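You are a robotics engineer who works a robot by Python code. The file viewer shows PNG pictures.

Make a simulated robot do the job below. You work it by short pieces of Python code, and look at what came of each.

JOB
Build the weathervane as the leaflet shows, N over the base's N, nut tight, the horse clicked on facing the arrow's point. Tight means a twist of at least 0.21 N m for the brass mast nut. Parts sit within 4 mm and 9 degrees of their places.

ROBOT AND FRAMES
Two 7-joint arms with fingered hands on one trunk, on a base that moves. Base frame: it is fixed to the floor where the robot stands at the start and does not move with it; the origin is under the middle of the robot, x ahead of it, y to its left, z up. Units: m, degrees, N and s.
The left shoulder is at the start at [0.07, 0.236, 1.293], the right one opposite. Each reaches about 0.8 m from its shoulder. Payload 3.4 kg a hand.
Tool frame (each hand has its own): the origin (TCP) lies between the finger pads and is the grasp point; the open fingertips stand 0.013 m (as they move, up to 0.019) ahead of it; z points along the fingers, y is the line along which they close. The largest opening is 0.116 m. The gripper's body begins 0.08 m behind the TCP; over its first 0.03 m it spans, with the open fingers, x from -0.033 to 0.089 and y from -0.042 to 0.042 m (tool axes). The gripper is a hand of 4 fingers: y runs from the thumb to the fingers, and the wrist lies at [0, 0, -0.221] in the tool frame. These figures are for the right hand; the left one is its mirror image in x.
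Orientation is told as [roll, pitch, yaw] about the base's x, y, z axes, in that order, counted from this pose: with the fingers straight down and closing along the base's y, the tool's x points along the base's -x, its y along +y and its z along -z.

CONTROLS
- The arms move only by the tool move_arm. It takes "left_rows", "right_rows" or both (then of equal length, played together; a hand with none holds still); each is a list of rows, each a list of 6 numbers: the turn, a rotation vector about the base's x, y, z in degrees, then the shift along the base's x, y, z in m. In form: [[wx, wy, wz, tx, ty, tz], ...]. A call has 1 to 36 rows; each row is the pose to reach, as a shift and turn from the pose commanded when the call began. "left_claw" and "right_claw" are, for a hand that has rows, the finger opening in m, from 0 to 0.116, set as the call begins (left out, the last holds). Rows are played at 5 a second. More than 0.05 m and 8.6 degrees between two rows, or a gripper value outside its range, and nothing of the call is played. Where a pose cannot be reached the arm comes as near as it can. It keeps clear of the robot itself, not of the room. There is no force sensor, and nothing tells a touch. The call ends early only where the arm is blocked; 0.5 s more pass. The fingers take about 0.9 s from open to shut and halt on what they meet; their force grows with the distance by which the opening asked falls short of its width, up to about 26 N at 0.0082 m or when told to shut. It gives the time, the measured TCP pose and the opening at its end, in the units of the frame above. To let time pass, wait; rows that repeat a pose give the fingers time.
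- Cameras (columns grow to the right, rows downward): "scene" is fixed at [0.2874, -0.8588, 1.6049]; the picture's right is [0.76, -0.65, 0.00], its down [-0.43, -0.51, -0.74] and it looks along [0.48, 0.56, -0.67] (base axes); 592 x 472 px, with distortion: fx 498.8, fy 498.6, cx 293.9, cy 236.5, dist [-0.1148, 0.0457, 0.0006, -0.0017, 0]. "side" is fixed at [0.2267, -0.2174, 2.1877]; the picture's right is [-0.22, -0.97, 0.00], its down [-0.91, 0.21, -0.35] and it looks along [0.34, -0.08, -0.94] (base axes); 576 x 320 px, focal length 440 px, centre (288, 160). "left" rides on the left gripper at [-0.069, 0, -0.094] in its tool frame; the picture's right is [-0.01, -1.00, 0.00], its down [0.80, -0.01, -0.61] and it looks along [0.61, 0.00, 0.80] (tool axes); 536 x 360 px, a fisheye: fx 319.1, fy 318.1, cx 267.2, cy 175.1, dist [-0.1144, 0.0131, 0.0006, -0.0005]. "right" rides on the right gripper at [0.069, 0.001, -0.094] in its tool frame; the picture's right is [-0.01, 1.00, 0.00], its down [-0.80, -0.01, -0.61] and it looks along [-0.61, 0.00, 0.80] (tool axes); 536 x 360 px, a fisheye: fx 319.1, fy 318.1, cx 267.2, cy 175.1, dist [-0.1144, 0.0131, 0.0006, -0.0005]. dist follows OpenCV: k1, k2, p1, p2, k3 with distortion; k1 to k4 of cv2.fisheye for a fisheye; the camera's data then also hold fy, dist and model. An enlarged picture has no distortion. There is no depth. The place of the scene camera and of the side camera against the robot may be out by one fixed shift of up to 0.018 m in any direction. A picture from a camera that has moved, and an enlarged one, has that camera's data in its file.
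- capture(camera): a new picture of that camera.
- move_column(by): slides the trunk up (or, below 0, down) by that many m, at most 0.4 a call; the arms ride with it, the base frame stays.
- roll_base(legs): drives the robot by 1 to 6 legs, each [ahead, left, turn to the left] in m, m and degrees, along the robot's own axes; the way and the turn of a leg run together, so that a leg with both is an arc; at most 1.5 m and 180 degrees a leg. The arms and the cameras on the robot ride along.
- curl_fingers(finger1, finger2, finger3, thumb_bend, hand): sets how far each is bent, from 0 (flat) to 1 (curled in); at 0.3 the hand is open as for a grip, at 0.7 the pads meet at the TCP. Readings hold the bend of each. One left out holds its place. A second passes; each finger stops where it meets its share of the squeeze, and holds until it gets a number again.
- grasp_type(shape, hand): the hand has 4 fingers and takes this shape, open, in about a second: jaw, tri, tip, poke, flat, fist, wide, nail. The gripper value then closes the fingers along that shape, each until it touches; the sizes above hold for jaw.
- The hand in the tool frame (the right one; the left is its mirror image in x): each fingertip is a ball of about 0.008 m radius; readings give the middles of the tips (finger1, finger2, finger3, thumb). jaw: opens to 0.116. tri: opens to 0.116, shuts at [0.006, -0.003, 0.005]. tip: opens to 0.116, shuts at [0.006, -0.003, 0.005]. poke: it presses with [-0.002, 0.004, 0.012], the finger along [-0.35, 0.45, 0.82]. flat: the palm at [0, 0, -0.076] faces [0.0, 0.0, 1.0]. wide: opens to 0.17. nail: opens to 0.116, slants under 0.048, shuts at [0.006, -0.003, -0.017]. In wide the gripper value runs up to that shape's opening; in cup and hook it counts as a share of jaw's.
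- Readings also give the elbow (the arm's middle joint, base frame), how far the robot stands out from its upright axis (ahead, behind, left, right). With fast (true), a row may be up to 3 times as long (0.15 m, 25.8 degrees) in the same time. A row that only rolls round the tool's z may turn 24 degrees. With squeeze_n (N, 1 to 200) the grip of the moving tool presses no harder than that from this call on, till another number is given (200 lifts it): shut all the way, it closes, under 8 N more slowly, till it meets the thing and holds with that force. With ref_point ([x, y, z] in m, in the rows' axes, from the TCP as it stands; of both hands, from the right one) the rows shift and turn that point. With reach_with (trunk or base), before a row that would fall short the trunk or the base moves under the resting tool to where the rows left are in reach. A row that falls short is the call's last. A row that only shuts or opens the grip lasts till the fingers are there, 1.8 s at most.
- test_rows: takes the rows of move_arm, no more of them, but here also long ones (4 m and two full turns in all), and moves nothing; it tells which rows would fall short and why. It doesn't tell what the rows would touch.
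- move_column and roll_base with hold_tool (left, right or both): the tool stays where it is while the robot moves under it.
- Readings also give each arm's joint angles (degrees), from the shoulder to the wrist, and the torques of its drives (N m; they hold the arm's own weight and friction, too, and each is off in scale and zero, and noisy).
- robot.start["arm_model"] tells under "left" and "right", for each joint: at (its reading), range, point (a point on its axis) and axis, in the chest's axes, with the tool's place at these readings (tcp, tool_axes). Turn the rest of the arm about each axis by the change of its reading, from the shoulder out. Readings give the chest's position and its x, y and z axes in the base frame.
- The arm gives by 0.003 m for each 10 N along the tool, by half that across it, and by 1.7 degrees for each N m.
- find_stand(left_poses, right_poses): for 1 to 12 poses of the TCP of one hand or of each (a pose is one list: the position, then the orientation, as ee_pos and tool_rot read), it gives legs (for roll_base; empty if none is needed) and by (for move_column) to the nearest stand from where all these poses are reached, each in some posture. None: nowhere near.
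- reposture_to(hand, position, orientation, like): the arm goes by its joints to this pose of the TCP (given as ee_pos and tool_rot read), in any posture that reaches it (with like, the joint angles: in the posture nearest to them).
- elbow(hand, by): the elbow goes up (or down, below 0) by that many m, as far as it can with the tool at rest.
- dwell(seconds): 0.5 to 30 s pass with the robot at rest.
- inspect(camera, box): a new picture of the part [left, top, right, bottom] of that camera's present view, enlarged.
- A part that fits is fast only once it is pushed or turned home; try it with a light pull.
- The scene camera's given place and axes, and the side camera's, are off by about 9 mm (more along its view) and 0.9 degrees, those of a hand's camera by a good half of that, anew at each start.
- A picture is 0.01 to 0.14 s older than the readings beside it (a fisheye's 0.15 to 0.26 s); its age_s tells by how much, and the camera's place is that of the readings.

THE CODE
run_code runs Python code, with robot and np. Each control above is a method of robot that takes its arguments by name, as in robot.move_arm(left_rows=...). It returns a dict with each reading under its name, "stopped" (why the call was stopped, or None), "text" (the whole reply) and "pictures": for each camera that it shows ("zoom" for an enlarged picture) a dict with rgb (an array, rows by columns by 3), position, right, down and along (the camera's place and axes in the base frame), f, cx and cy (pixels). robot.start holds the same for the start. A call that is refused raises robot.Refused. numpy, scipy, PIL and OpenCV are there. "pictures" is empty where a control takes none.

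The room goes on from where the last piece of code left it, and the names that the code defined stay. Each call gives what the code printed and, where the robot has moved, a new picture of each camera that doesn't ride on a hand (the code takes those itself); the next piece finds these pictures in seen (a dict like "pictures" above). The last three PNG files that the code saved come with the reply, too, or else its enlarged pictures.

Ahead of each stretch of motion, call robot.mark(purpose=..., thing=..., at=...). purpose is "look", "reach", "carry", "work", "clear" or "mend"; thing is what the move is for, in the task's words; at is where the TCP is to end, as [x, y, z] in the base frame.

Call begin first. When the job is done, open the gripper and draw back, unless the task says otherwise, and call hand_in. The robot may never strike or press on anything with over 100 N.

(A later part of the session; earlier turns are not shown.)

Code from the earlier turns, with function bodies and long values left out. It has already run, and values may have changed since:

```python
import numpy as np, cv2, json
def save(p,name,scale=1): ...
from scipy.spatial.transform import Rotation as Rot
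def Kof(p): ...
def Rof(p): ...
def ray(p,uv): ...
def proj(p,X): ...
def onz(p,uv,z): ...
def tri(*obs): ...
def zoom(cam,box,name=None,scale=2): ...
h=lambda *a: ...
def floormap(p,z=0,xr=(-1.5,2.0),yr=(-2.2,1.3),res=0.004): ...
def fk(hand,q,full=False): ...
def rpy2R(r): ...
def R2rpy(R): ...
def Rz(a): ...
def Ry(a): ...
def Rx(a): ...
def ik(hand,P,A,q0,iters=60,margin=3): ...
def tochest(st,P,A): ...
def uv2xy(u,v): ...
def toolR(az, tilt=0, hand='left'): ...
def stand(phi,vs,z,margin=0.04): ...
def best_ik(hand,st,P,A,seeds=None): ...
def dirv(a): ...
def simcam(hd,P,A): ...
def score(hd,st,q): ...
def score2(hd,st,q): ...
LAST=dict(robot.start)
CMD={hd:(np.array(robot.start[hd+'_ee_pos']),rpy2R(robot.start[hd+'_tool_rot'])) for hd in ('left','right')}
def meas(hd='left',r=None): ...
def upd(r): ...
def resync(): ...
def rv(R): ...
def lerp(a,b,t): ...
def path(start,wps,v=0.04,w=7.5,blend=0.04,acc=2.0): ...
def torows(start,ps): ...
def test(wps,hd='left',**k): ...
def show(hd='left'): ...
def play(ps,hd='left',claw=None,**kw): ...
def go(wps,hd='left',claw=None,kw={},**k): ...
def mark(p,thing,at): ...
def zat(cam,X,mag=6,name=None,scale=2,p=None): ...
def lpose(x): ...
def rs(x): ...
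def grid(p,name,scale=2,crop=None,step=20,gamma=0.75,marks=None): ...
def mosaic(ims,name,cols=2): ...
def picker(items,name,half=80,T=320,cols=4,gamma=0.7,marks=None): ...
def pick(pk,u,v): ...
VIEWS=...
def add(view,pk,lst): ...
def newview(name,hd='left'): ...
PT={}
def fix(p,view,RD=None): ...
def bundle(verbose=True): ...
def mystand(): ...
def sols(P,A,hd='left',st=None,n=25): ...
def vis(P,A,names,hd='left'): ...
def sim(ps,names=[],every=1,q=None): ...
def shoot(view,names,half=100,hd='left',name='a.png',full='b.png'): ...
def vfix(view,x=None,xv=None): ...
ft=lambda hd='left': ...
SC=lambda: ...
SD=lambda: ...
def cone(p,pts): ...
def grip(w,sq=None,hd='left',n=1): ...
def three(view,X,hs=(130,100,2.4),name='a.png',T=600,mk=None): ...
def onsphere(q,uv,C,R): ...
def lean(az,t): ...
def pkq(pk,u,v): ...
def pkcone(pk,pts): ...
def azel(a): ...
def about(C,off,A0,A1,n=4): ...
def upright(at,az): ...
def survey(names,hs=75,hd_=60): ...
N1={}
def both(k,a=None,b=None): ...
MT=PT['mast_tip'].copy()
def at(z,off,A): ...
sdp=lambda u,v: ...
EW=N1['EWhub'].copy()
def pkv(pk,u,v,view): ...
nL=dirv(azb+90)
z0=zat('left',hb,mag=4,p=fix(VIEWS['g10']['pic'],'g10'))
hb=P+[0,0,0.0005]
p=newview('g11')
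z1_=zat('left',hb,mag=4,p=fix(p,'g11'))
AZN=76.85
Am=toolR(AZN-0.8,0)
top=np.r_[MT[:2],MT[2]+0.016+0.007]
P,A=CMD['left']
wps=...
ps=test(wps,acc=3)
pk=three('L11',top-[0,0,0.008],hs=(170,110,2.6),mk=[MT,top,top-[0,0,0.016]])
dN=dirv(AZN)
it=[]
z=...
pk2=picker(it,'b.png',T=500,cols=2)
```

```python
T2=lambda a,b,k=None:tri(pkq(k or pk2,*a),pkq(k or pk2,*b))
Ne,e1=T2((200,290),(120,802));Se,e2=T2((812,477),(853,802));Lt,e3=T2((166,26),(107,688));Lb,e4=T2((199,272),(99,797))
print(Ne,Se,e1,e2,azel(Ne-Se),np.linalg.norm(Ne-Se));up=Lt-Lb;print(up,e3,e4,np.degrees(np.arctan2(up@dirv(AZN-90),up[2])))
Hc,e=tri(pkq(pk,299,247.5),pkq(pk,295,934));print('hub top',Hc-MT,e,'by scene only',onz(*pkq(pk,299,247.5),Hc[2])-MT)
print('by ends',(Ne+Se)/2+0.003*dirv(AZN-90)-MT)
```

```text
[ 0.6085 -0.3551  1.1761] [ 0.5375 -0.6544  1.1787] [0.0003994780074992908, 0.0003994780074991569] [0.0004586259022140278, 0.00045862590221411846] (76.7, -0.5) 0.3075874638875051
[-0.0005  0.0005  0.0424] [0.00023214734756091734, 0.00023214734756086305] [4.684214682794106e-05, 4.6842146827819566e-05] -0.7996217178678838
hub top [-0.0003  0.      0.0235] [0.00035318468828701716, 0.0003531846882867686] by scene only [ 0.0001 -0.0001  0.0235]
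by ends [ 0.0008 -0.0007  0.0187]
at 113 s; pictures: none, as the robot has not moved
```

```python
P,A=CMD['left'];ht=A.T@(Hc-P)
def rotv(v,deg): return Rot.from_rotvec(np.array(v)*np.radians(deg)).as_matrix()
Am=Rz(0.15)@rotv(dirv(AZN),0.6)@rotv(dirv(AZN-90),0.45)@A
print(azel(Am@A.T@(Ne-Se)),Am@A.T@up)
zl=1.1587+0.004-0.076+0.0005
mark('carry','N-S bar',at(zl,ht,Am))
go([(at(1.172,ht,Am),Am,0.008,0),(at(1.126,ht,Am),Am,0.016,0),(at(1.110,ht,Am),Am,0.005,0),(at(zl,ht,Am),Am,0.008)]);print(LAST['left_fingertips'])
Hh=np.r_[MT[:2],zl]
pk=three('tmp',Hh+[0,0,0.02],hs=(230,110,1.6),T=500,mk=[MT,Hh])
```

```text
(76.8, -0.0) [-0.0001  0.0001  0.0424]
t 115.8 pos [ 0.5719 -0.5027  1.0861] rot [0.3, -0.4, 76.0] err mm [-3.5  2.1 -0.6] deg [-0.11 -0.29 -0.2 ] w 0.0024 
 q [93.6, 19.8, -91.3, 84.4, -86.4, 90.5, 91.8] tau [12.49, 2.03, 6.11, -0.23, -0.36, 0.05, 0.16] chest [0.1756, -0.2097, 1.2899] stopped None
[[-0.0184, 0.0081, 0.0044], [0.0195, 0.0078, 0.003], [0.0189, -0.0075, 0.004], [-0.0191, -0.0063, 0.0037]]
at 116 s; pictures: scene, side, a.png
```

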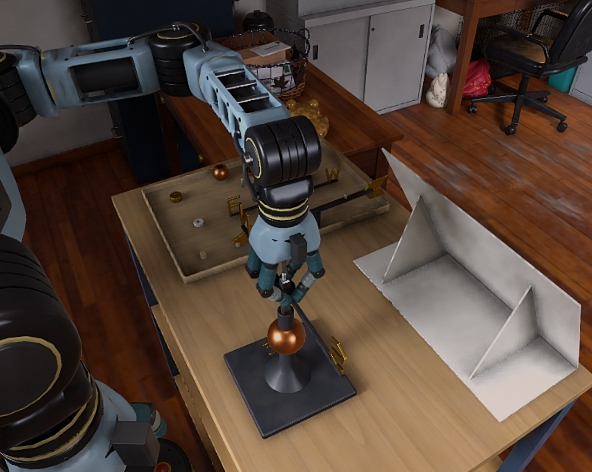

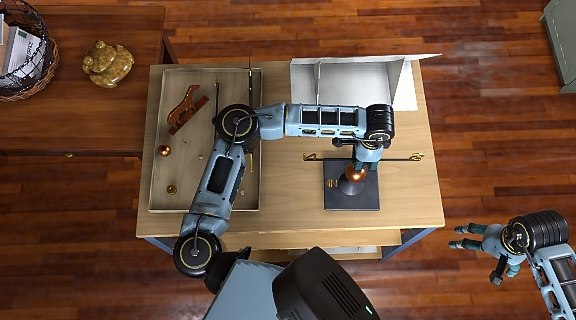

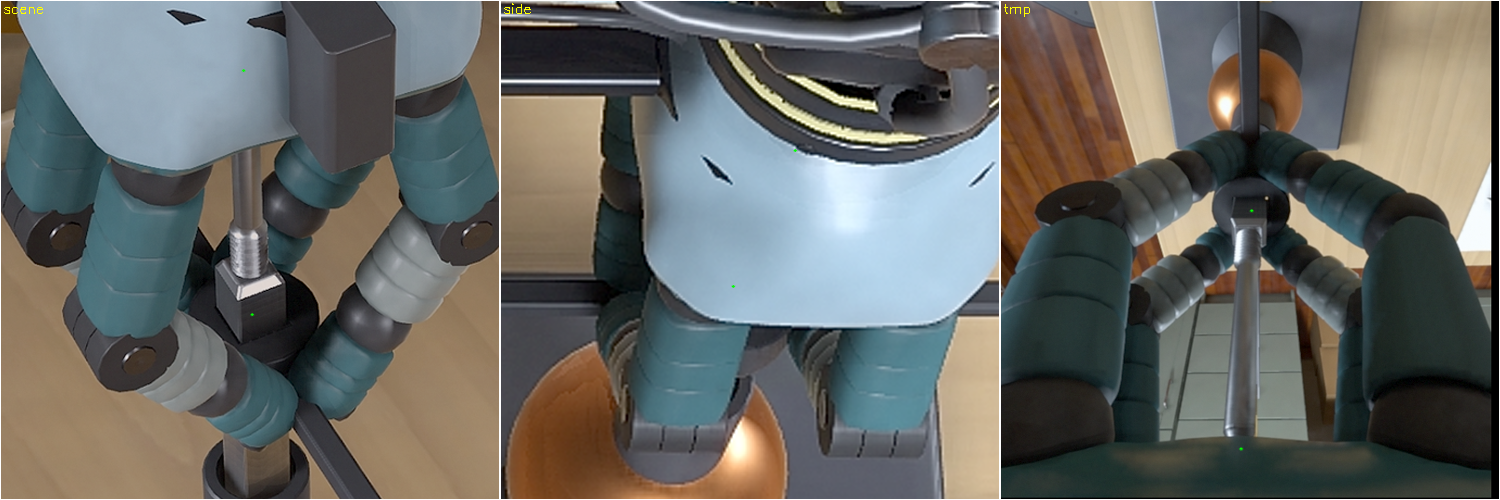

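```python
P,A=CMD['left']
mark('clear','N-S bar',P+0.05*dN+[0,0,0.06])
grip(0.034)
pk=three('tmp',np.r_[MT[:2],1.05],hs=(200,110,1.6),T=400,mk=[np.r_[MT[:2],1.052]],name='c.png')
azE=167.9;Ae=toolR(azE,0)
Ge=np.r_[EW[:2]+[-0.0003,-0.0005],0.8782];hov=Ge+[0,0,0.05]
wps=[(P+0.05*dN+[0,0,0.055],A,0.025,0.03),(np.array([0.76,-0.26,1.10]),toolR(125,0),0.045,0.1),(hov+[-0.005,-0.004,0.04],Ae,0.04,0.03),(hov,Ae,0.025)]
ps=test(wps+[(Ge,Ae)]);ps=path(CMD['left'],wps);sim(ps,every=4)
```

```text
t 117.0 pos [ 0.5722 -0.5027  1.0863] rot [0.3, -0.4, 76.0] err mm [-3.2  2.1 -0.4] deg [-0.11 -0.29 -0.2 ] w 0.0341 
 q [93.6, 19.8, -91.3, 84.4, -86.4, 90.5, 91.8] tau [12.28, 0.66, 5.98, -0.06, -0.07, 0.1, 0.11] chest [0.1758, -0.2098, 1.2899] stopped None
[[-0.0187, 0.0247, 0.0051], [0.0185, 0.0245, 0.0036], [0.0189, -0.0249, 0.0053], [-0.0191, -0.0247, 0.0048]] [0.58, 0.59, 0.59, 0.59]
20 rows: every row is in reach
left fingertips at the last pose, as now bent (base frame): [[0.852, -0.149, 0.873], [0.889, -0.157, 0.874], [0.899, -0.108, 0.874], [0.862, -0.1, 0.873]]
0 [ 0.5763 -0.5008  1.0912] [ 95.  19. -94.  81. -84.  90.  90.] 0.0 
4 [ 0.6194 -0.4191  1.1339] [106.  37. -99.  96. -77.  90.  95.] 0.0 
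8 [ 0.7211 -0.3041  1.1073] [ 105.   60. -102.  100.  -82.   90.  105.] 0.0 
12 [ 0.808  -0.2073  1.0442] [ 93.  71. -98.  90. -89.  85. 113.] 0.0 
16 [ 0.8757 -0.1338  0.9519] [ 76.  68. -93.  67. -88.  74. 117.] 0.0 
18 [ 0.8787 -0.1313  0.9282] [ 72.  66. -91.  63. -89.  71. 116.] 0.0
at 117 s; pictures: scene, side, c.png
```

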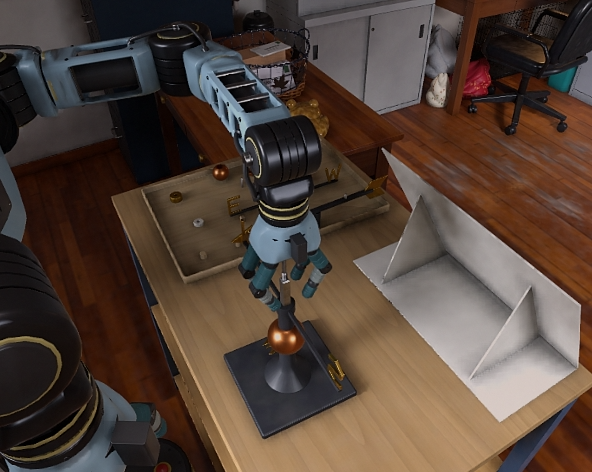

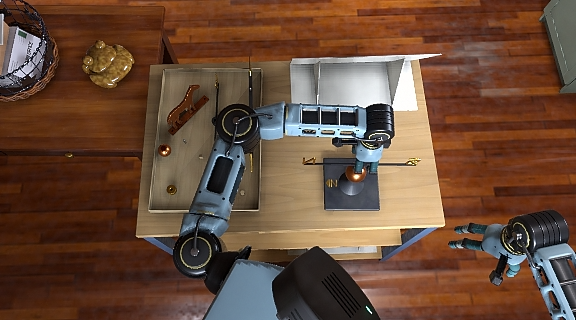

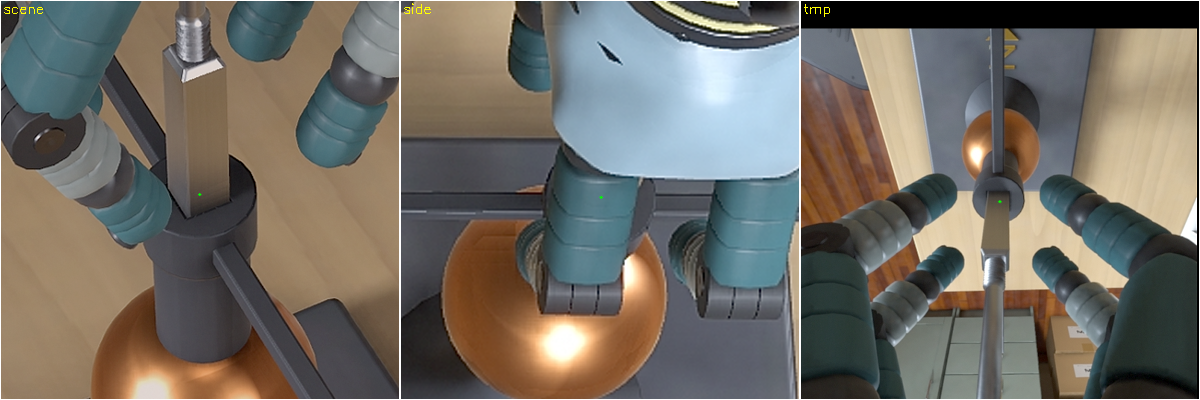

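```python
mark('reach','E-W bar',Ge)
play(ps,claw=0.03)
pk=shoot('L12',[('EW2',EW,240),('W',EW+0.09*dirv(-12)-[0,0,0.004],200),('hh2',N1['hhole2'],150),('apin2b',N1['apin2'],150)])
```

```text
t 122.4 pos [ 0.8756 -0.1288  0.9286] rot [-0.2, 0.1, 167.8] err mm [-3.1  2.5  0.4] deg [ 0.17 -0.14 -0.1 ] w 0.0303 
 q [74.0, 68.6, -94.7, 66.8, -87.8, 69.6, 117.0] tau [8.98, 3.72, 5.08, -0.28, -0.06, 0.07, 0.13] chest [0.1765, -0.2077, 1.2932] stopped None
at 122 s; pictures: scene, side, b.png, a.png
```

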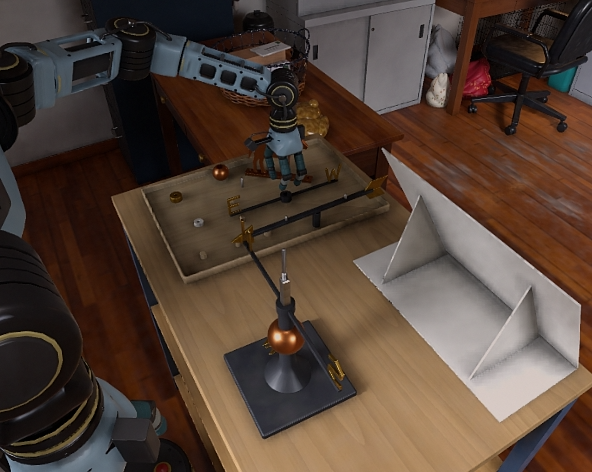

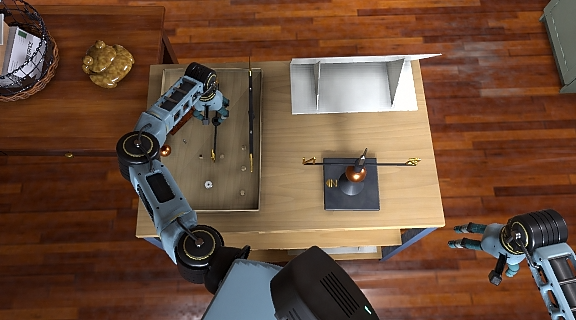

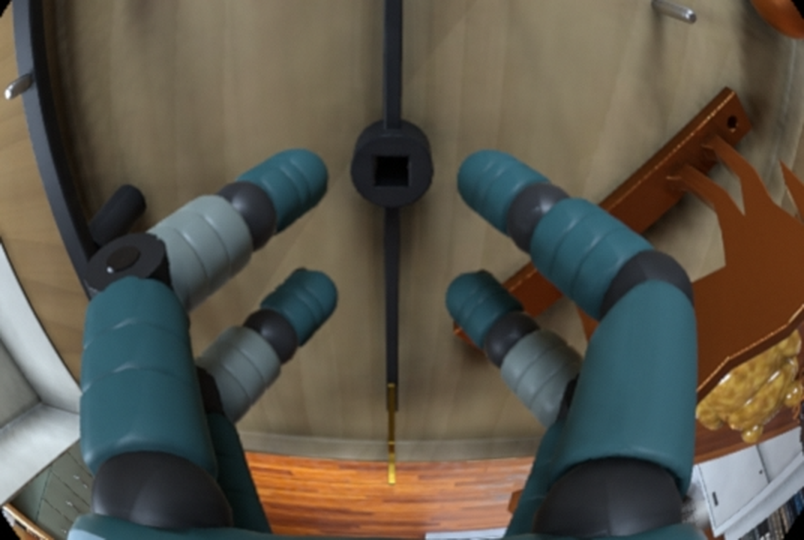

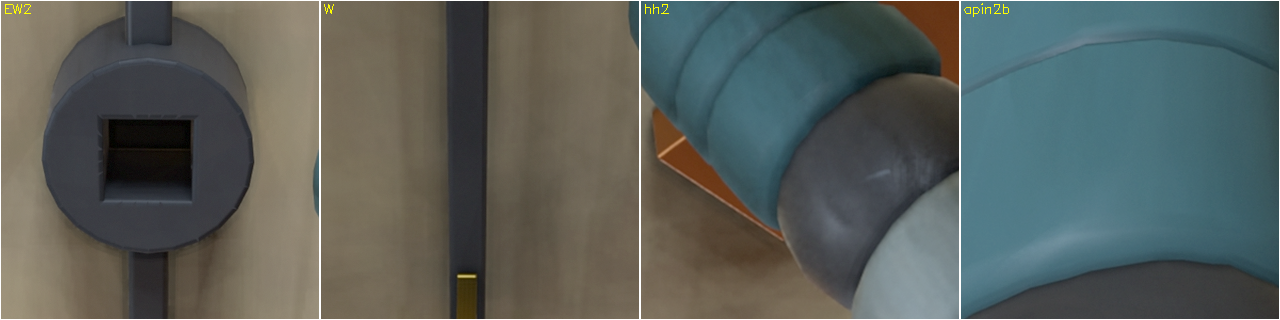

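```python
hub=onz(*pkv(pk,148,159,'L12'),0.879);b1=onz(*pkv(pk,149,10,'L12'),0.875);b2=onz(*pkv(pk,466,265,'L12'),0.875)
print(hub,hub-EW,azel(b1-b2))
azE=azel(b1-b2)[0];Ae=toolR(azE,0);Ge=np.r_[hub[:2],0.8775]
mark('reach','E-W bar',Ge)
go([(Ge+[0,0,0.025],Ae,0.014,0.008),(Ge,Ae,0.009)],claw=0.022)
play([(Ge,Ae)]*3,claw=0.0);print(LAST['left_fingertips'])
mark('carry','E-W bar',Ge+[0,0,0.02])
go([(Ge+[0,0,0.02],Ae)],v=0.008);print(LAST['left_fingertips'])
P,A=CMD['left'];hb=P+[0,0,0.0005]
pk=three('g12',hb,hs=(230,110,2.6),T=500,mk=[hb])
```

```text
[ 0.8783 -0.1322  0.879 ] [-0.0007 -0.0015  0.0005] (167.7, 0.0)
t 124.2 pos [ 0.8755 -0.1291  0.8791] rot [-0.2, 0.0, 167.8] err mm [-2.8  3.1  1.6] deg [ 0.2  -0.04  0.1 ] w 0.0224 
 q [71.6, 63.5, -100.6, 59.8, -83.3, 62.5, 114.4] tau [7.97, 3.82, 3.82, -0.82, -0.03, 0.07, 0.07] chest [0.1752, -0.2068, 1.2895] stopped None
t 125.5 pos [ 0.8757 -0.1291  0.8795] rot [-0.3, 0.1, 167.6] err mm [-2.6  3.1  2. ] deg [ 0.27 -0.16 -0.1 ] w 0.0009 
 q [71.7, 63.5, -100.6, 59.8, -83.5, 62.5, 114.5] tau [7.7, 4.52, 3.41, -0.28, -0.06, 0.15, 0.14] chest [0.175, -0.2067, 1.2895] stopped None
[[-0.0187, 0.0103, 0.0053], [0.0197, 0.0095, 0.005], [0.0189, -0.0101, 0.0049], [-0.0188, -0.0092, 0.0054]]
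t 127.0 pos [ 0.8758 -0.1302  0.8991] rot [-0.2, 0.1, 167.6] err mm [-2.5  2.   1.6] deg [ 0.17 -0.14 -0.1 ] w 0.0025 
 q [74.0, 65.9, -100.2, 63.4, -84.8, 64.8, 116.0] tau [9.95, 4.52, 5.09, -0.49, -0.05, 0.17, 0.12] chest [0.1768, -0.2067, 1.2887] stopped None
[[-0.019, 0.0078, 0.0048], [0.0185, 0.0083, 0.0043], [0.0187, -0.0076, 0.0041], [-0.0191, -0.0079, 0.0045]]
at 127 s; pictures: scene, side, a.png
```

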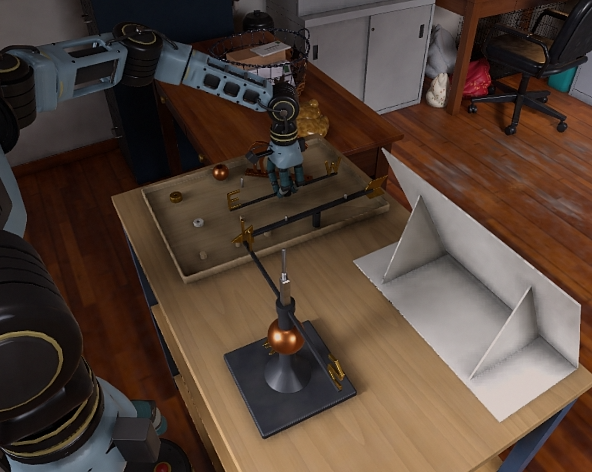

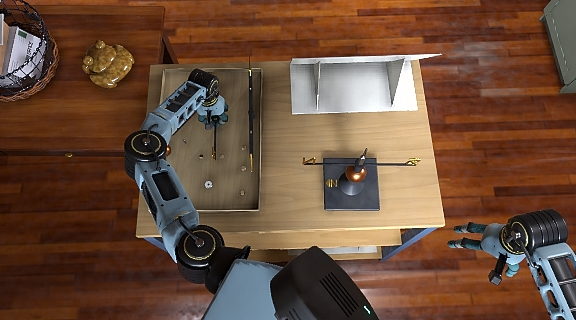

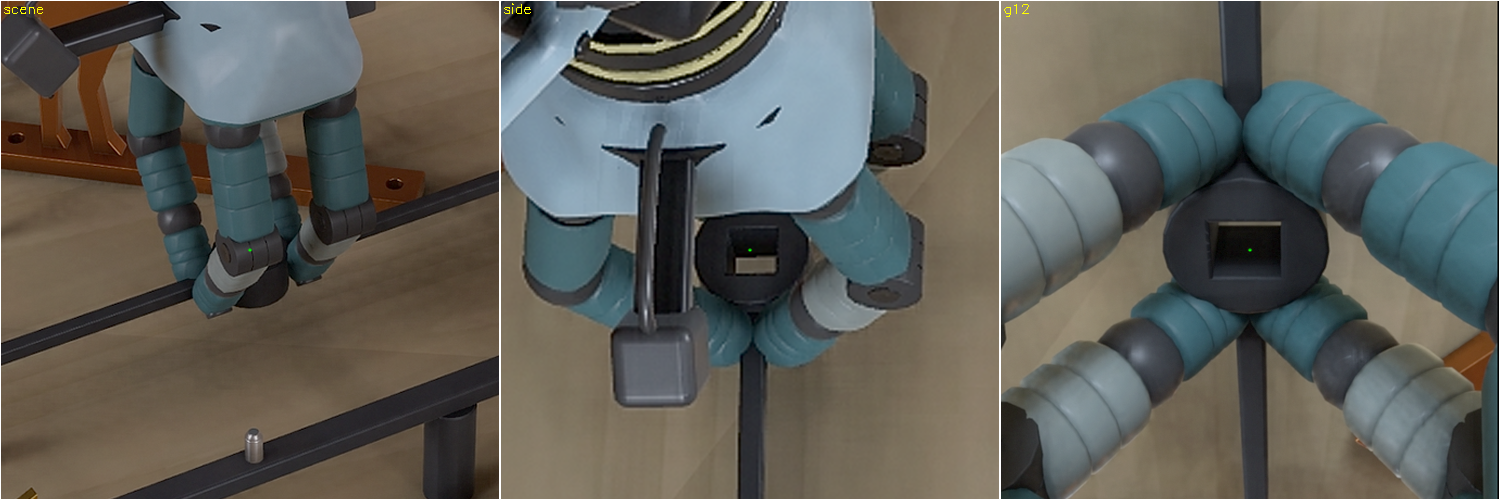

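```python
def obstacles():
    O={}
    O['leaflet']=np.array([np.array([0.889,-0.385,1.126])+a*np.array([-0.078,-0.414,0])+b*np.array([0.15,-0.028,-0.262]) for a in np.linspace(0,1,30) for b in np.linspace(0,1,12)])
    O['mast']=np.array([np.r_[MT[:2],z] for z in np.arange(0.95,1.16,0.005)])
    O['horse']=np.array([N1['hhole1']+(N1['hhole2']-N1['hhole1'])*a+[0,0,z] for a in np.linspace(-0.1,1.1,12) for z in np.linspace(0,0.13,8)])
    O['NS']=np.array([np.r_[MT[:2],1.047]+s*dirv(AZN)+[0,0,z] for s in np.linspace(-0.155,0.155,32) for z in([0,0.022,0.044] if abs(s)>0.11 else [0])])
    return O
def clear(ps,pts,O=None):
    O=O or obstacles();out={}
    for k,X in O.items():
        d=[np.linalg.norm((pts@A.T+P)[:,None]-X[None],axis=2).min() for P,A in ps];out[k]=(round(min(d),3),int(np.argmin(d)))
    print(out)
barpts=np.array([[s,0,0.008] for s in np.linspace(-0.15,0.15,31)]+[[0,0,0.016]])
AZE=AZN-90;Am=toolR(AZE-0.7,0);top=np.r_[MT[:2],MT[2]+0.016+0.007]
P,A=CMD['left']
wps=[(np.array([0.872,-0.137,1.02]),toolR(166,0),0.04,0.04),(np.array([0.745,-0.25,1.19]),toolR(95,0),0.04,0.08),(top+[0.015,0.022,0.016],toolR(AZE+3,0),0.035,0.02),(top,Am,0.015)]
ps=test(wps,acc=2.5,w=8.3);sim(ps,every=5);clear(ps[:-3],barpts)
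```

```text
29 rows: every row is in reach
left fingertips at the last pose, as now bent (base frame): [[0.592, -0.499, 1.178], [0.555, -0.49, 1.178], [0.552, -0.505, 1.178], [0.589, -0.513, 1.178]]
0 [ 0.8779 -0.1325  0.9053] [ 73.  64. -97.  61. -86.  67. 115.] 0.0 
5 [ 0.8439 -0.162   1.0576] [ 86.  73. -87.  82. -91.  89. 110.] 0.0 
10 [ 0.7724 -0.2265  1.1516] [100.  70. -87.  96. -85. 101.  88.] 0.0 
15 [ 0.7081 -0.3056  1.1914] [111.  57. -96.  98. -77. 101.  63.] 0.0 
20 [ 0.6489 -0.3944  1.1948] [114.  40. -99.  93. -71.  96.  33.] 0.0 
25 [ 0.5886 -0.4848  1.1945] [ 113.   20. -100.   79.  -68.   93.   -1.] 0.0 
28 [ 0.5751 -0.5048  1.1817] [ 112.   15. -101.   76.  -68.   91.   -4.] 0.0 
{'leaflet': (np.float64(0.051), 9), 'mast': (np.float64(0.034), 25), 'horse': (np.float64(0.036), 0), 'NS': (np.float64(0.097), 21)}
at 127 s; pictures: scene, side
```

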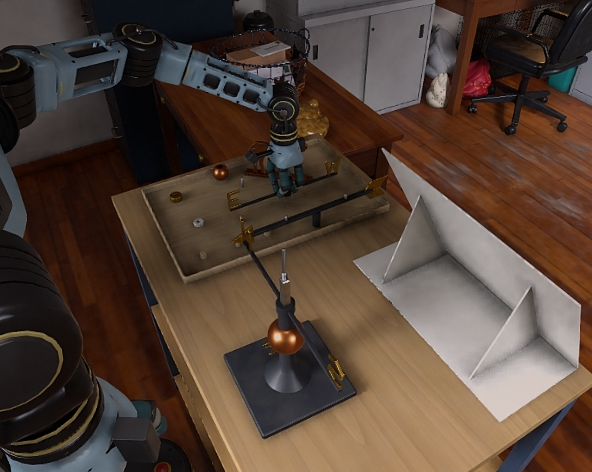

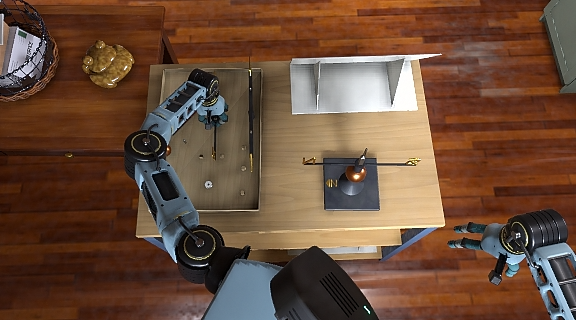

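```python
mark('carry','E-W bar',top)
play(ps);print(LAST['left_fingertips'])
pk=three('L13',top-[0,0,0.008],hs=(170,110,2.6),mk=[MT,top,top-[0,0,0.016]])
dE=dirv(AZE);it=[]
for cam,F,hf in(('scene',SC(),170),('side',SD(),90)):
    for s in(1,-1):
        X=top+s*0.13*dE+[0,0,0.012];z=zat(cam,X,p=F);it.append((cam,z,proj(fix(z,cam),X),hf))
pk2=picker(it,'b.png',T=500,cols=2)
```

```text
t 133.9 pos [ 0.5716 -0.5007  1.1808] rot [-0.3, 0.2, -13.8] err mm [-3.5  4.1 -0.9] deg [-0.24  0.27  0.05] w 0.002 
 q [99.8, 18.3, -82.4, 80.7, -82.3, 101.6, 1.1] tau [12.46, 1.82, 6.13, -0.18, -0.09, 0.08, 0.1] chest [0.1763, -0.2093, 1.2878] stopped None
[[-0.019, 0.0078, 0.0048], [0.0189, 0.007, 0.0035], [0.0187, -0.0076, 0.0041], [-0.0177, -0.007, 0.0045]]
at 134 s; pictures: scene, side, a.png, b.png
```

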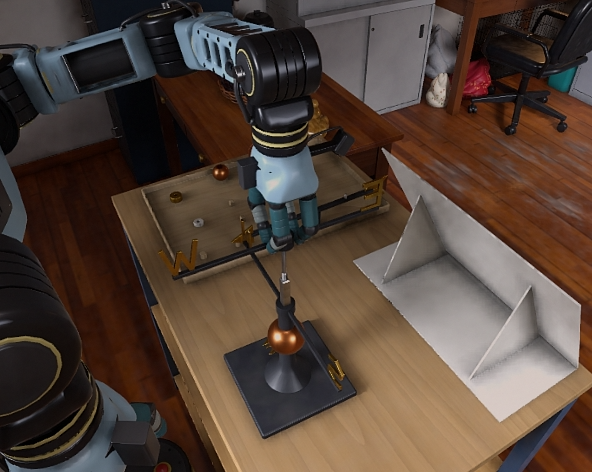

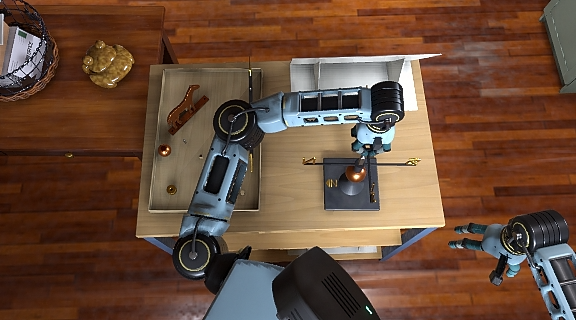

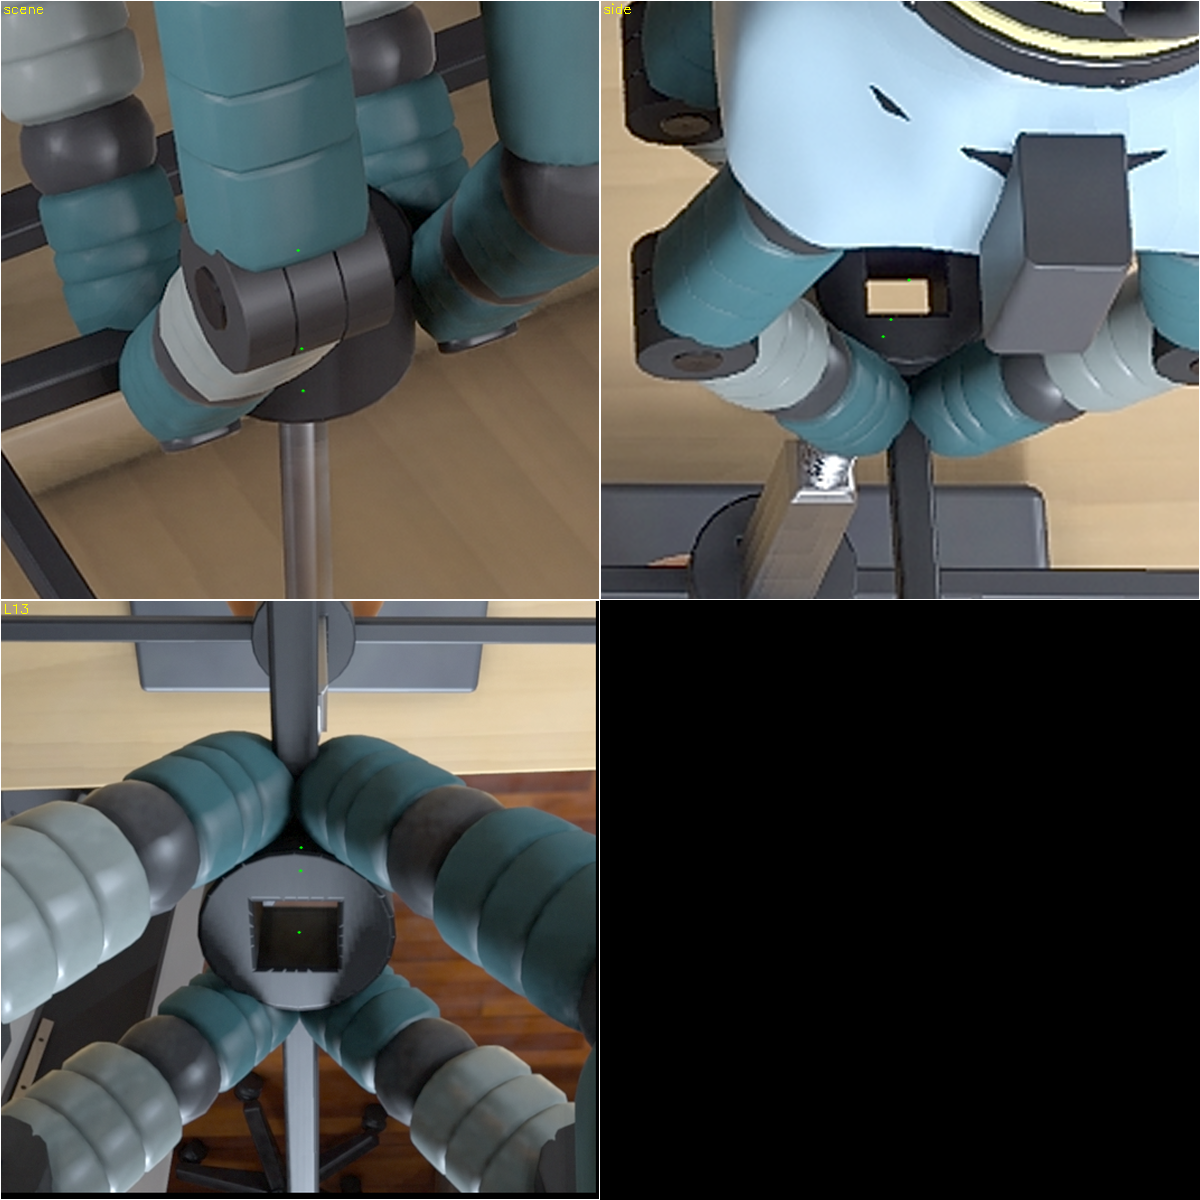

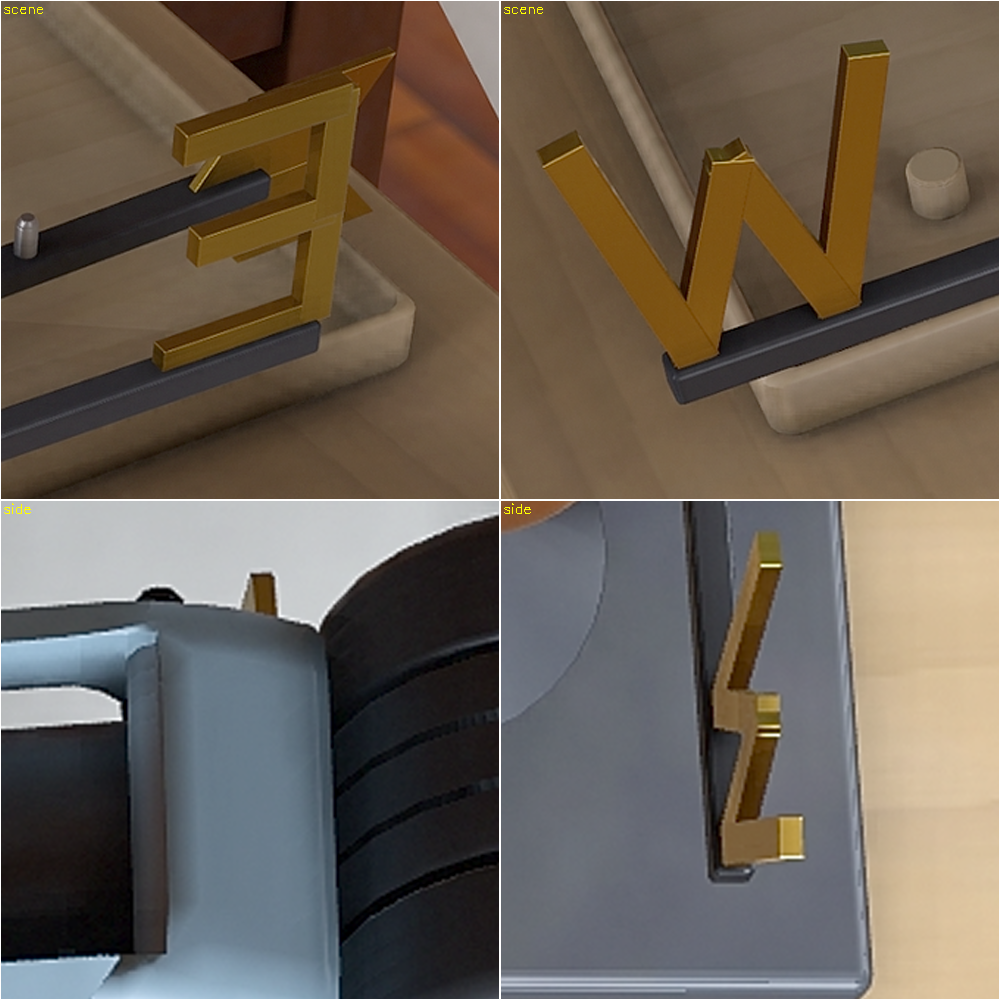

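```python
Hc,e=tri(pkq(pk,906.5,277),pkq(pk,297,935));print('hub top',Hc-MT,e)
We,e1=T2((679,372),(753,872));Wt1,e2=T2((865,48),(769,551));Wt2,e3=T2((560,149),(791,838));Et,e4=T2((353,82),(271,574))
print(We-MT,e1,Wt1-MT,e2,Wt2-MT,e3,Et-MT,e4)
nE=dirv(AZN);Wc=We+0.003*nE;print('heading',azel(Hc-[0,0,0.0045]-Wc),azel(Et+0.002*nE-Wt2))
print('roll',np.degrees(((Wt2-Wc)@nE)/(Wt2-Wc)[2]))
q,uv=pkq(pk2,319,322);d=ray(q,uv);t=((Hc-0.003*nE-q['position'])@nE)/(d@nE);Ee=q['position']+t*d;print('E end',Ee-MT,azel(Ee-We))
```

```text
hub top [0.0002 0.0004 0.0238] [0.00011480775329574863, 0.00011480775329560847]
[-0.1401  0.0304  0.0199] [0.0002361325007689242, 0.00023613250076901548] [-0.1064  0.0258  0.0619] [0.00013701532235087287, 0.00013701532235098205] [-0.146   0.0348  0.0621] [0.0001650776258009307, 0.00016507762580082128] [ 0.142  -0.0329  0.0606] [0.00022477377167060897, 0.00022477377167065335]
heading (346.7, -0.3) (347.1, -0.3)
roll -0.12172509402255008
E end [ 0.1385 -0.035   0.0181] (346.8, -0.4)
at 134 s; pictures: none, as the robot has not moved
```

```python
P,A=CMD['left'];ht=A.T@(Hc-P)
Am=rotv(dirv(AZE-90),0.3)@A
mark('carry','E-W bar',at(zl,ht,Am))
go([(at(1.172,ht,Am),Am,0.008,0),(at(1.126,ht,Am),Am,0.016,0),(at(1.110,ht,Am),Am,0.005,0),(at(zl,ht,Am),Am,0.008)]);print(LAST['left_fingertips'])
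mark('clear','E-W bar',at(zl+0.09,ht,Am))
grip(0.036)
pk=three('tmp',np.r_[MT[:2],1.06],hs=(200,110,1.6),T=400,mk=[np.r_[MT[:2],1.0685]],name='c.png')
X=np.array([0.85,0.03,0.90])
zs=zat('scene',X,p=SC());zd=zat('side',X,p=SD());grid(zs,'a.png',2);grid(zd,'b.png',2)
```

```text
t 136.9 pos [ 0.5724 -0.5017  1.0876] rot [-0.2, -0.2, -13.9] err mm [-2.5  3.5  1.2] deg [-0.17  0.15 -0.05] w 0.0018 
 q [91.9, 20.4, -89.0, 85.5, -88.7, 91.5, 2.5] tau [12.49, 0.64, 6.51, -0.02, -0.18, -0.09, 0.09] chest [0.1758, -0.2085, 1.2902] stopped None
[[-0.019, 0.0078, 0.0048], [0.0189, 0.007, 0.0035], [0.0187, -0.0076, 0.0041], [-0.0177, -0.007, 0.0045]]
t 138.1 pos [ 0.5723 -0.5019  1.088 ] rot [-0.2, -0.2, -13.9] err mm [-2.6  3.3  1.6] deg [-0.17  0.15 -0.05] w 0.0369 
 q [91.9, 20.3, -88.9, 85.4, -88.7, 91.5, 2.5] tau [12.27, 1.18, 6.02, 0.19, -0.1, 0.07, 0.11] chest [0.1757, -0.2085, 1.2902] stopped None
[[-0.0188, 0.0263, 0.0038], [0.0191, 0.0253, 0.0034], [0.0193, -0.0264, 0.0042], [-0.0184, -0.0262, 0.005]] [0.58, 0.58, 0.58, 0.57]
at 138 s; pictures: scene, side, c.png, a.png, b.png
```

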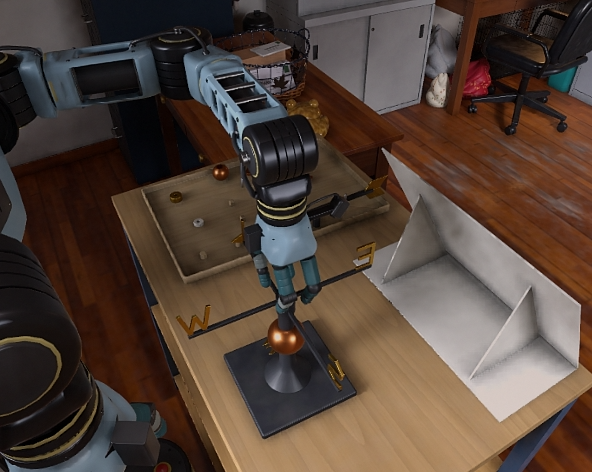

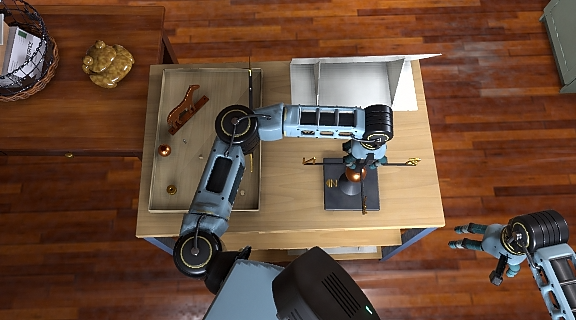

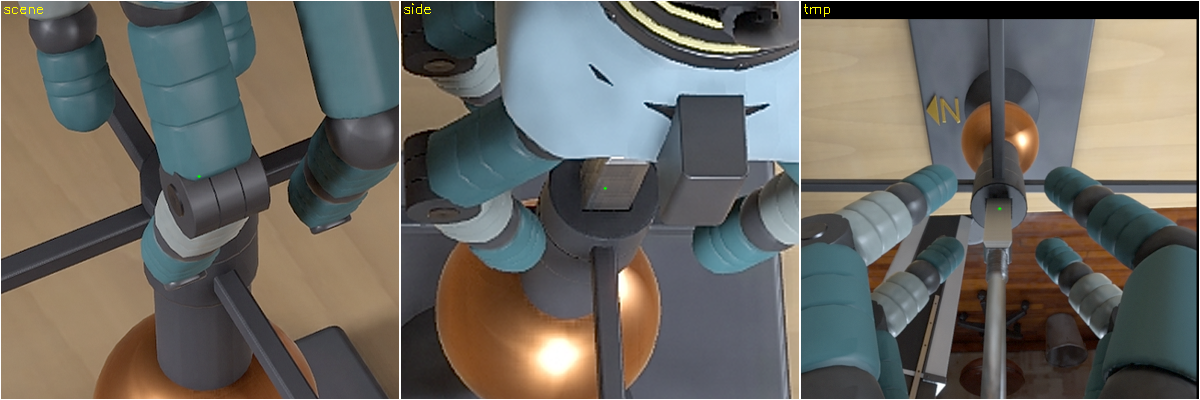

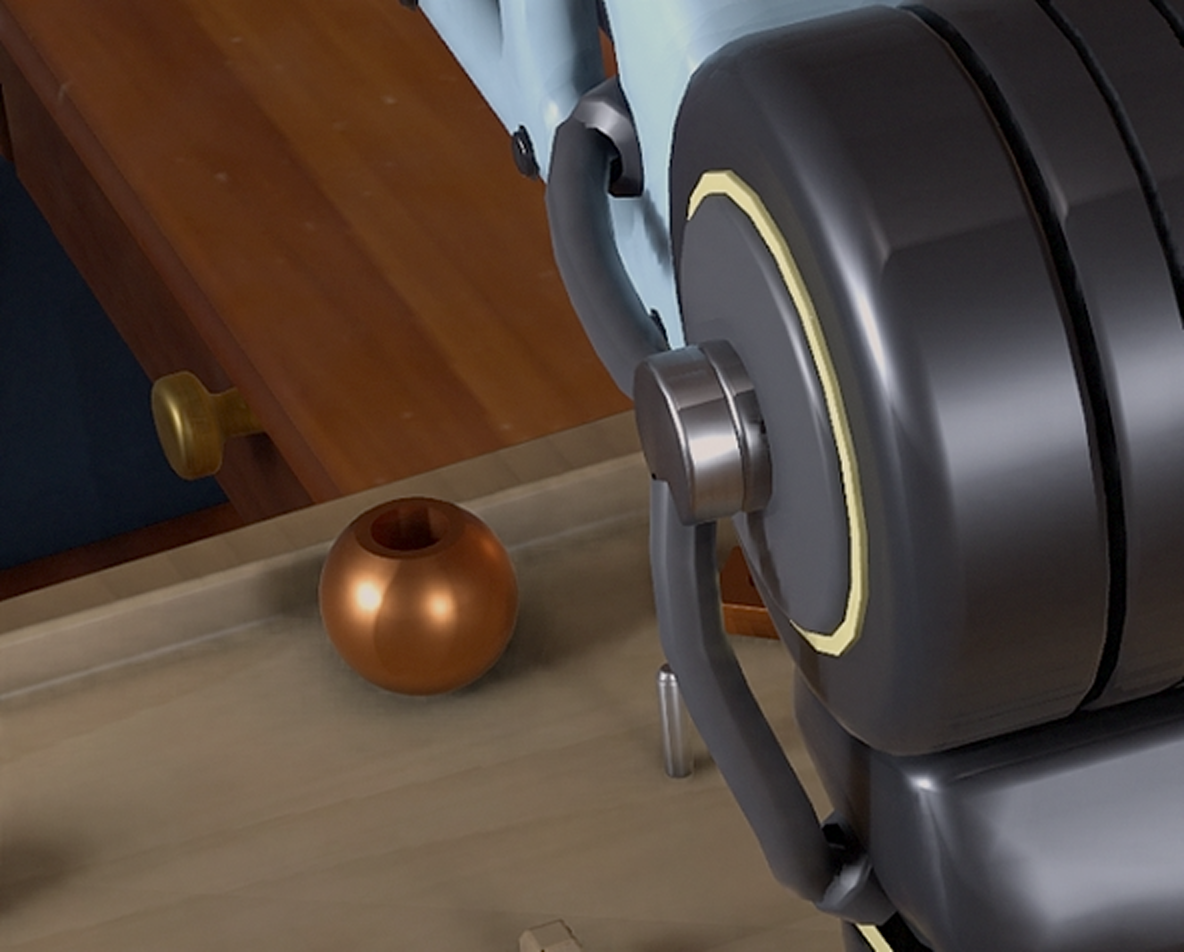

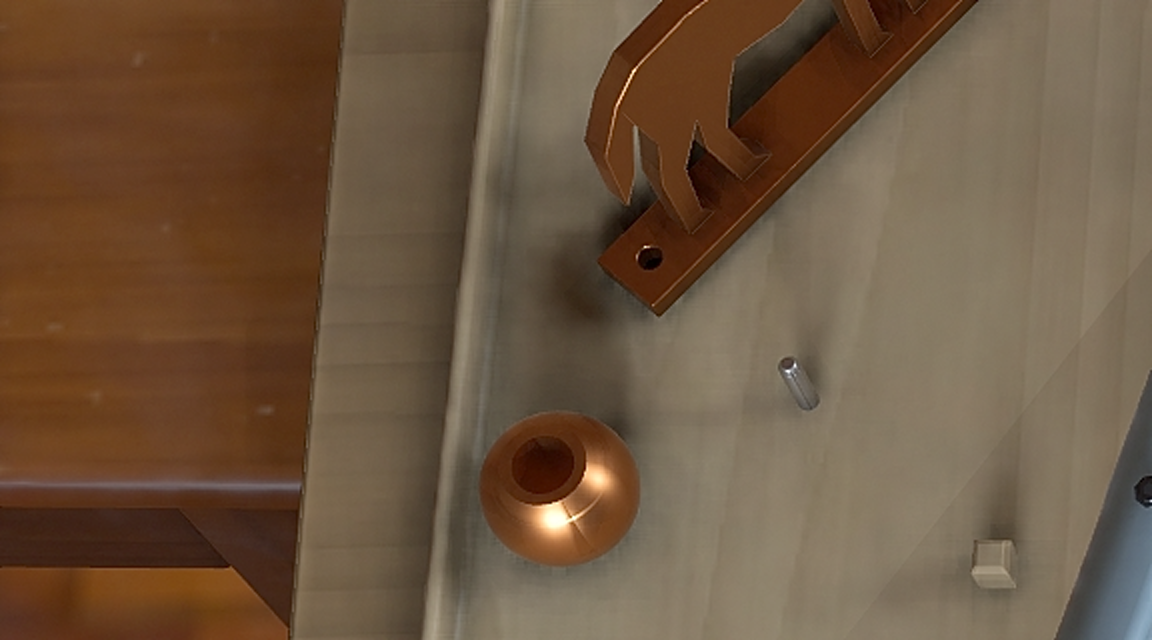

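```python
qs=fix(zs,'scene');qd=fix(zd,'side')
us,a1,_=cone(qs,np.array([(319,595),(518,595),(420,695),(350,667),(490,665),(335,545)])/2);ud,a2,_=cone(qd,np.array([(480,488),(640,488),(560,566),(560,411),(503,543),(617,543)])/2)
Bs,e=tri((qs,us),(qd,ud));Hs,e2=tri((qs,h(406,526)),(qd,h(543,465)));print(Bs,e,Hs,e2,np.linalg.norm(Bs-qs['position'])*np.sin(a1))
w=onz(qd,[h(497,60),h(440,560)],0.8764);wd=(w[0]-w[1])/np.linalg.norm(w[0]-w[1]);print('wall',azel(wd),(w[0]-Bs)@np.array([-wd[1],wd[0],0]))
w=onz(qd,[h(520,60),h(466,560)],0.8625);print('wall foot',(w[0]-Bs)@np.array([-wd[1],wd[0],0]))
H1=N1['hhole1'];H2=N1['hhole2'];hd=(H2-H1)/np.linalg.norm(H2-H1);hn=np.array([hd[1],-hd[0],0]);print('horse',azel(hd),np.linalg.norm(H2-H1))
def onplane(q,uv,X0,n): d=ray(q,uv);return q['position']+d*((X0-q['position'])@n)/(d@n)
for uv in[(627,205),(605,158),(615,100),(637,68),(692,232)]:
    X=onplane(qd,h(*uv),H1+0.005*hn,hn);print(X,'u,v from ball',(X-Bs)@wd,(X-Bs)@np.array([-wd[1],wd[0],0]))
```

```text
[0.8118 0.045  0.8803] [6.960197272275731e-05, 6.960197272273575e-05] [0.8109 0.0446 0.899 ] [5.456417152270773e-05, 5.45641715230249e-05] 0.020683958459635266
wall (346.8, 0.0) 0.03121012087160498
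wall foot 0.02928250062339372
horse (307.3, -0.1) 0.15205550040218233
[0.8749 0.0105 0.9111] u,v from ball 0.0692803417980423 -0.01922027204436853
[0.8758 0.0093 0.9382] u,v from ball 0.07040597477517951 -0.020149360506045964
[0.882  0.0012 0.9566] u,v from ball 0.07833843252237555 -0.026696747723153922
[ 0.8877 -0.0064  0.9606] u,v from ball 0.08562246230565457 -0.03270892768199884
[0.882  0.0011 0.8734] u,v from ball 0.07839920668148838 -0.026746910228292668
at 138 s; pictures: none, as the robot has not moved
```

```python
P,A=CMD['left'];Ab=toolR(76.8,0);vL=dirv(76.8)
Gb=np.r_[Bs[:2],0.8792]-0.001*vL;hov=Gb+[0,0,0.05]
wps=[(P+0.055*dE+[0,0,0.055],A,0.025,0.025),(np.array([0.73,-0.20,1.10]),toolR(45,0),0.045,0.12),(hov+[-0.004,-0.004,0.05],Ab,0.045,0.04),(hov,Ab,0.025)]
ps=test(wps+[(Gb,Ab)]);ps=path(CMD['left'],wps)
fing=np.array([[sx*0.019,sy*y,z] for sx in(-1,1) for sy in(-1,1) for y,z in[(0.026,0.005),(0.036,-0.015),(0.046,-0.035),(0.04,-0.06)]])
clear(ps,fing)
mark('reach','small ball',Gb)
play(ps,claw=0.034)
PT['sb2']=Hs
pk=shoot('L14',[('sb2',Hs,260),('hh1',H1,150),('pin',PT['pin_top']+[0.001,0.0045,0],150)])
```

```text
22 rows: every row is in reach
left fingertips at the last pose, as now bent (base frame): [[0.787, 0.071, 0.874], [0.779, 0.034, 0.875], [0.829, 0.022, 0.875], [0.838, 0.058, 0.875]]
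{'leaflet': (np.float64(0.165), 8), 'mast': (np.float64(0.026), 1), 'horse': (np.float64(0.02), 20), 'NS': (np.float64(0.041), 0)}
t 143.7 pos [0.8081 0.046  0.9292] rot [0.1, 0.0, 77.0] err mm [-3.5  2.   0. ] deg [0.02 0.1  0.2 ] w 0.0333 
 q [75.2, 98.9, -102.5, 85.5, -85.1, 63.2, 13.3] tau [2.89, 3.9, 5.44, -0.28, -0.11, 0.1, 0.15] chest [0.176, -0.2059, 1.2881] stopped None
at 144 s; pictures: scene, side, b.png, a.png
```

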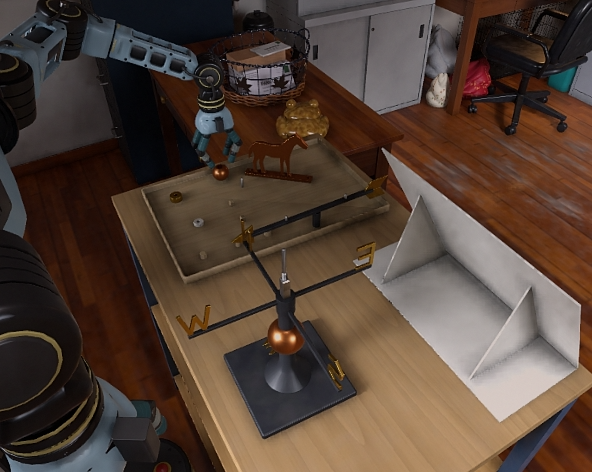

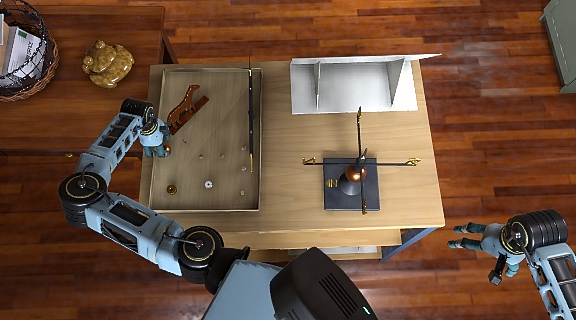

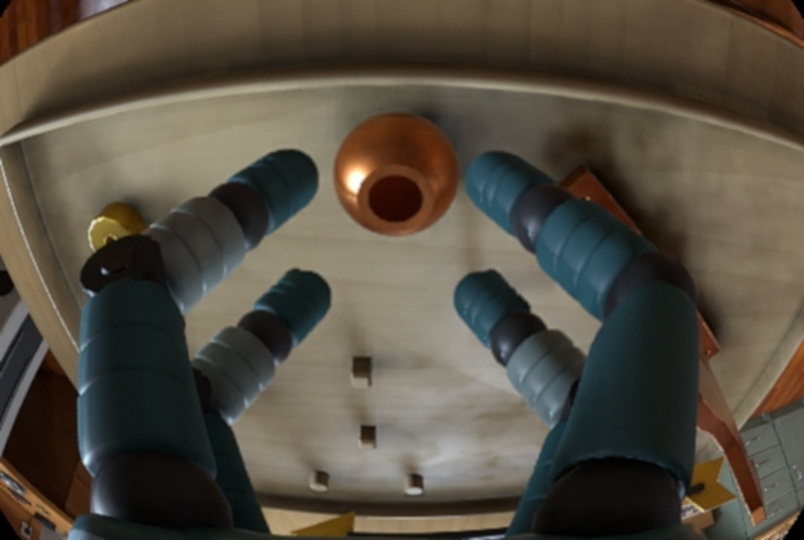

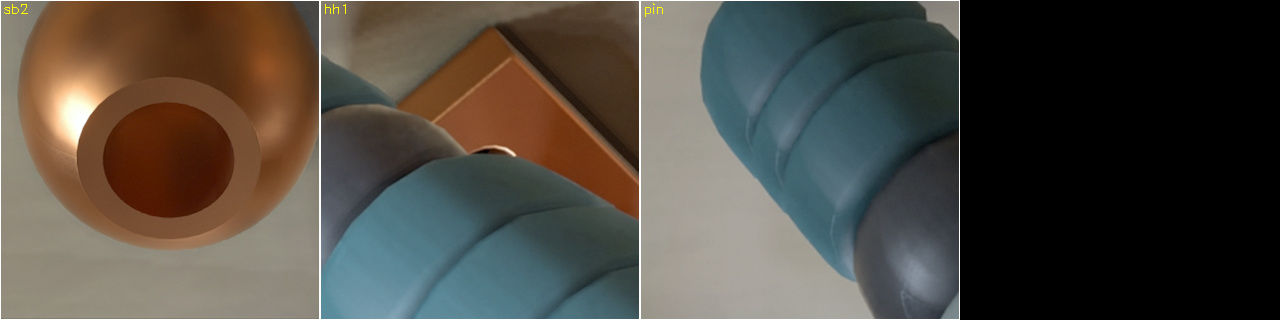

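```python
Hs2=onz(*pkv(pk,169,160,'L14'),0.8982);print(Hs2-Hs)
Gb=np.r_[Hs2[:2],0.8788]-0.0007*vL
mark('reach','small ball',Gb)
go([(Gb+[0,0,0.025],Ab,0.014,0.008),(Gb,Ab,0.009)])
grip(0.015,8)
C=np.r_[Gb[:2],0.882]
pk=three('g14',C,hs=(130,100,2.6),T=600,mk=[np.r_[Gb[:2],0.8805],np.r_[Gb[:2],0.8982]])
```

```text
[ 0.001  -0.0007 -0.0008]
t 145.5 pos [0.8096 0.0459 0.8787] rot [0.1, 0.0, 77.0] err mm [-2.1  2.6 -0.1] deg [0.02 0.1  0.2 ] w 0.0333 
 q [70.5, 93.1, -107.3, 79.8, -81.2, 54.2, 11.9] tau [3.3, 4.94, 4.4, -1.05, -0.07, 0.0, 0.08] chest [0.1762, -0.2059, 1.2881] stopped None
t 147.0 pos [0.8096 0.046  0.8785] rot [0.1, 0.0, 77.0] err mm [-2.1  2.7 -0.3] deg [0.02 0.1  0.2 ] w 0.0141 
 q [70.5, 93.1, -107.3, 79.8, -81.2, 54.1, 11.9] tau [3.87, 5.41, 4.74, -0.85, -0.1, 0.08, 0.1] chest [0.1762, -0.2059, 1.2881] stopped None
[[-0.0189, 0.0086, 0.0022], [0.0192, 0.0088, 0.0017], [0.0191, -0.0093, 0.0024], [-0.0179, -0.0095, 0.0019]] [0.7, 0.7, 0.7, 0.66]
at 147 s; pictures: scene, side, a.png
```

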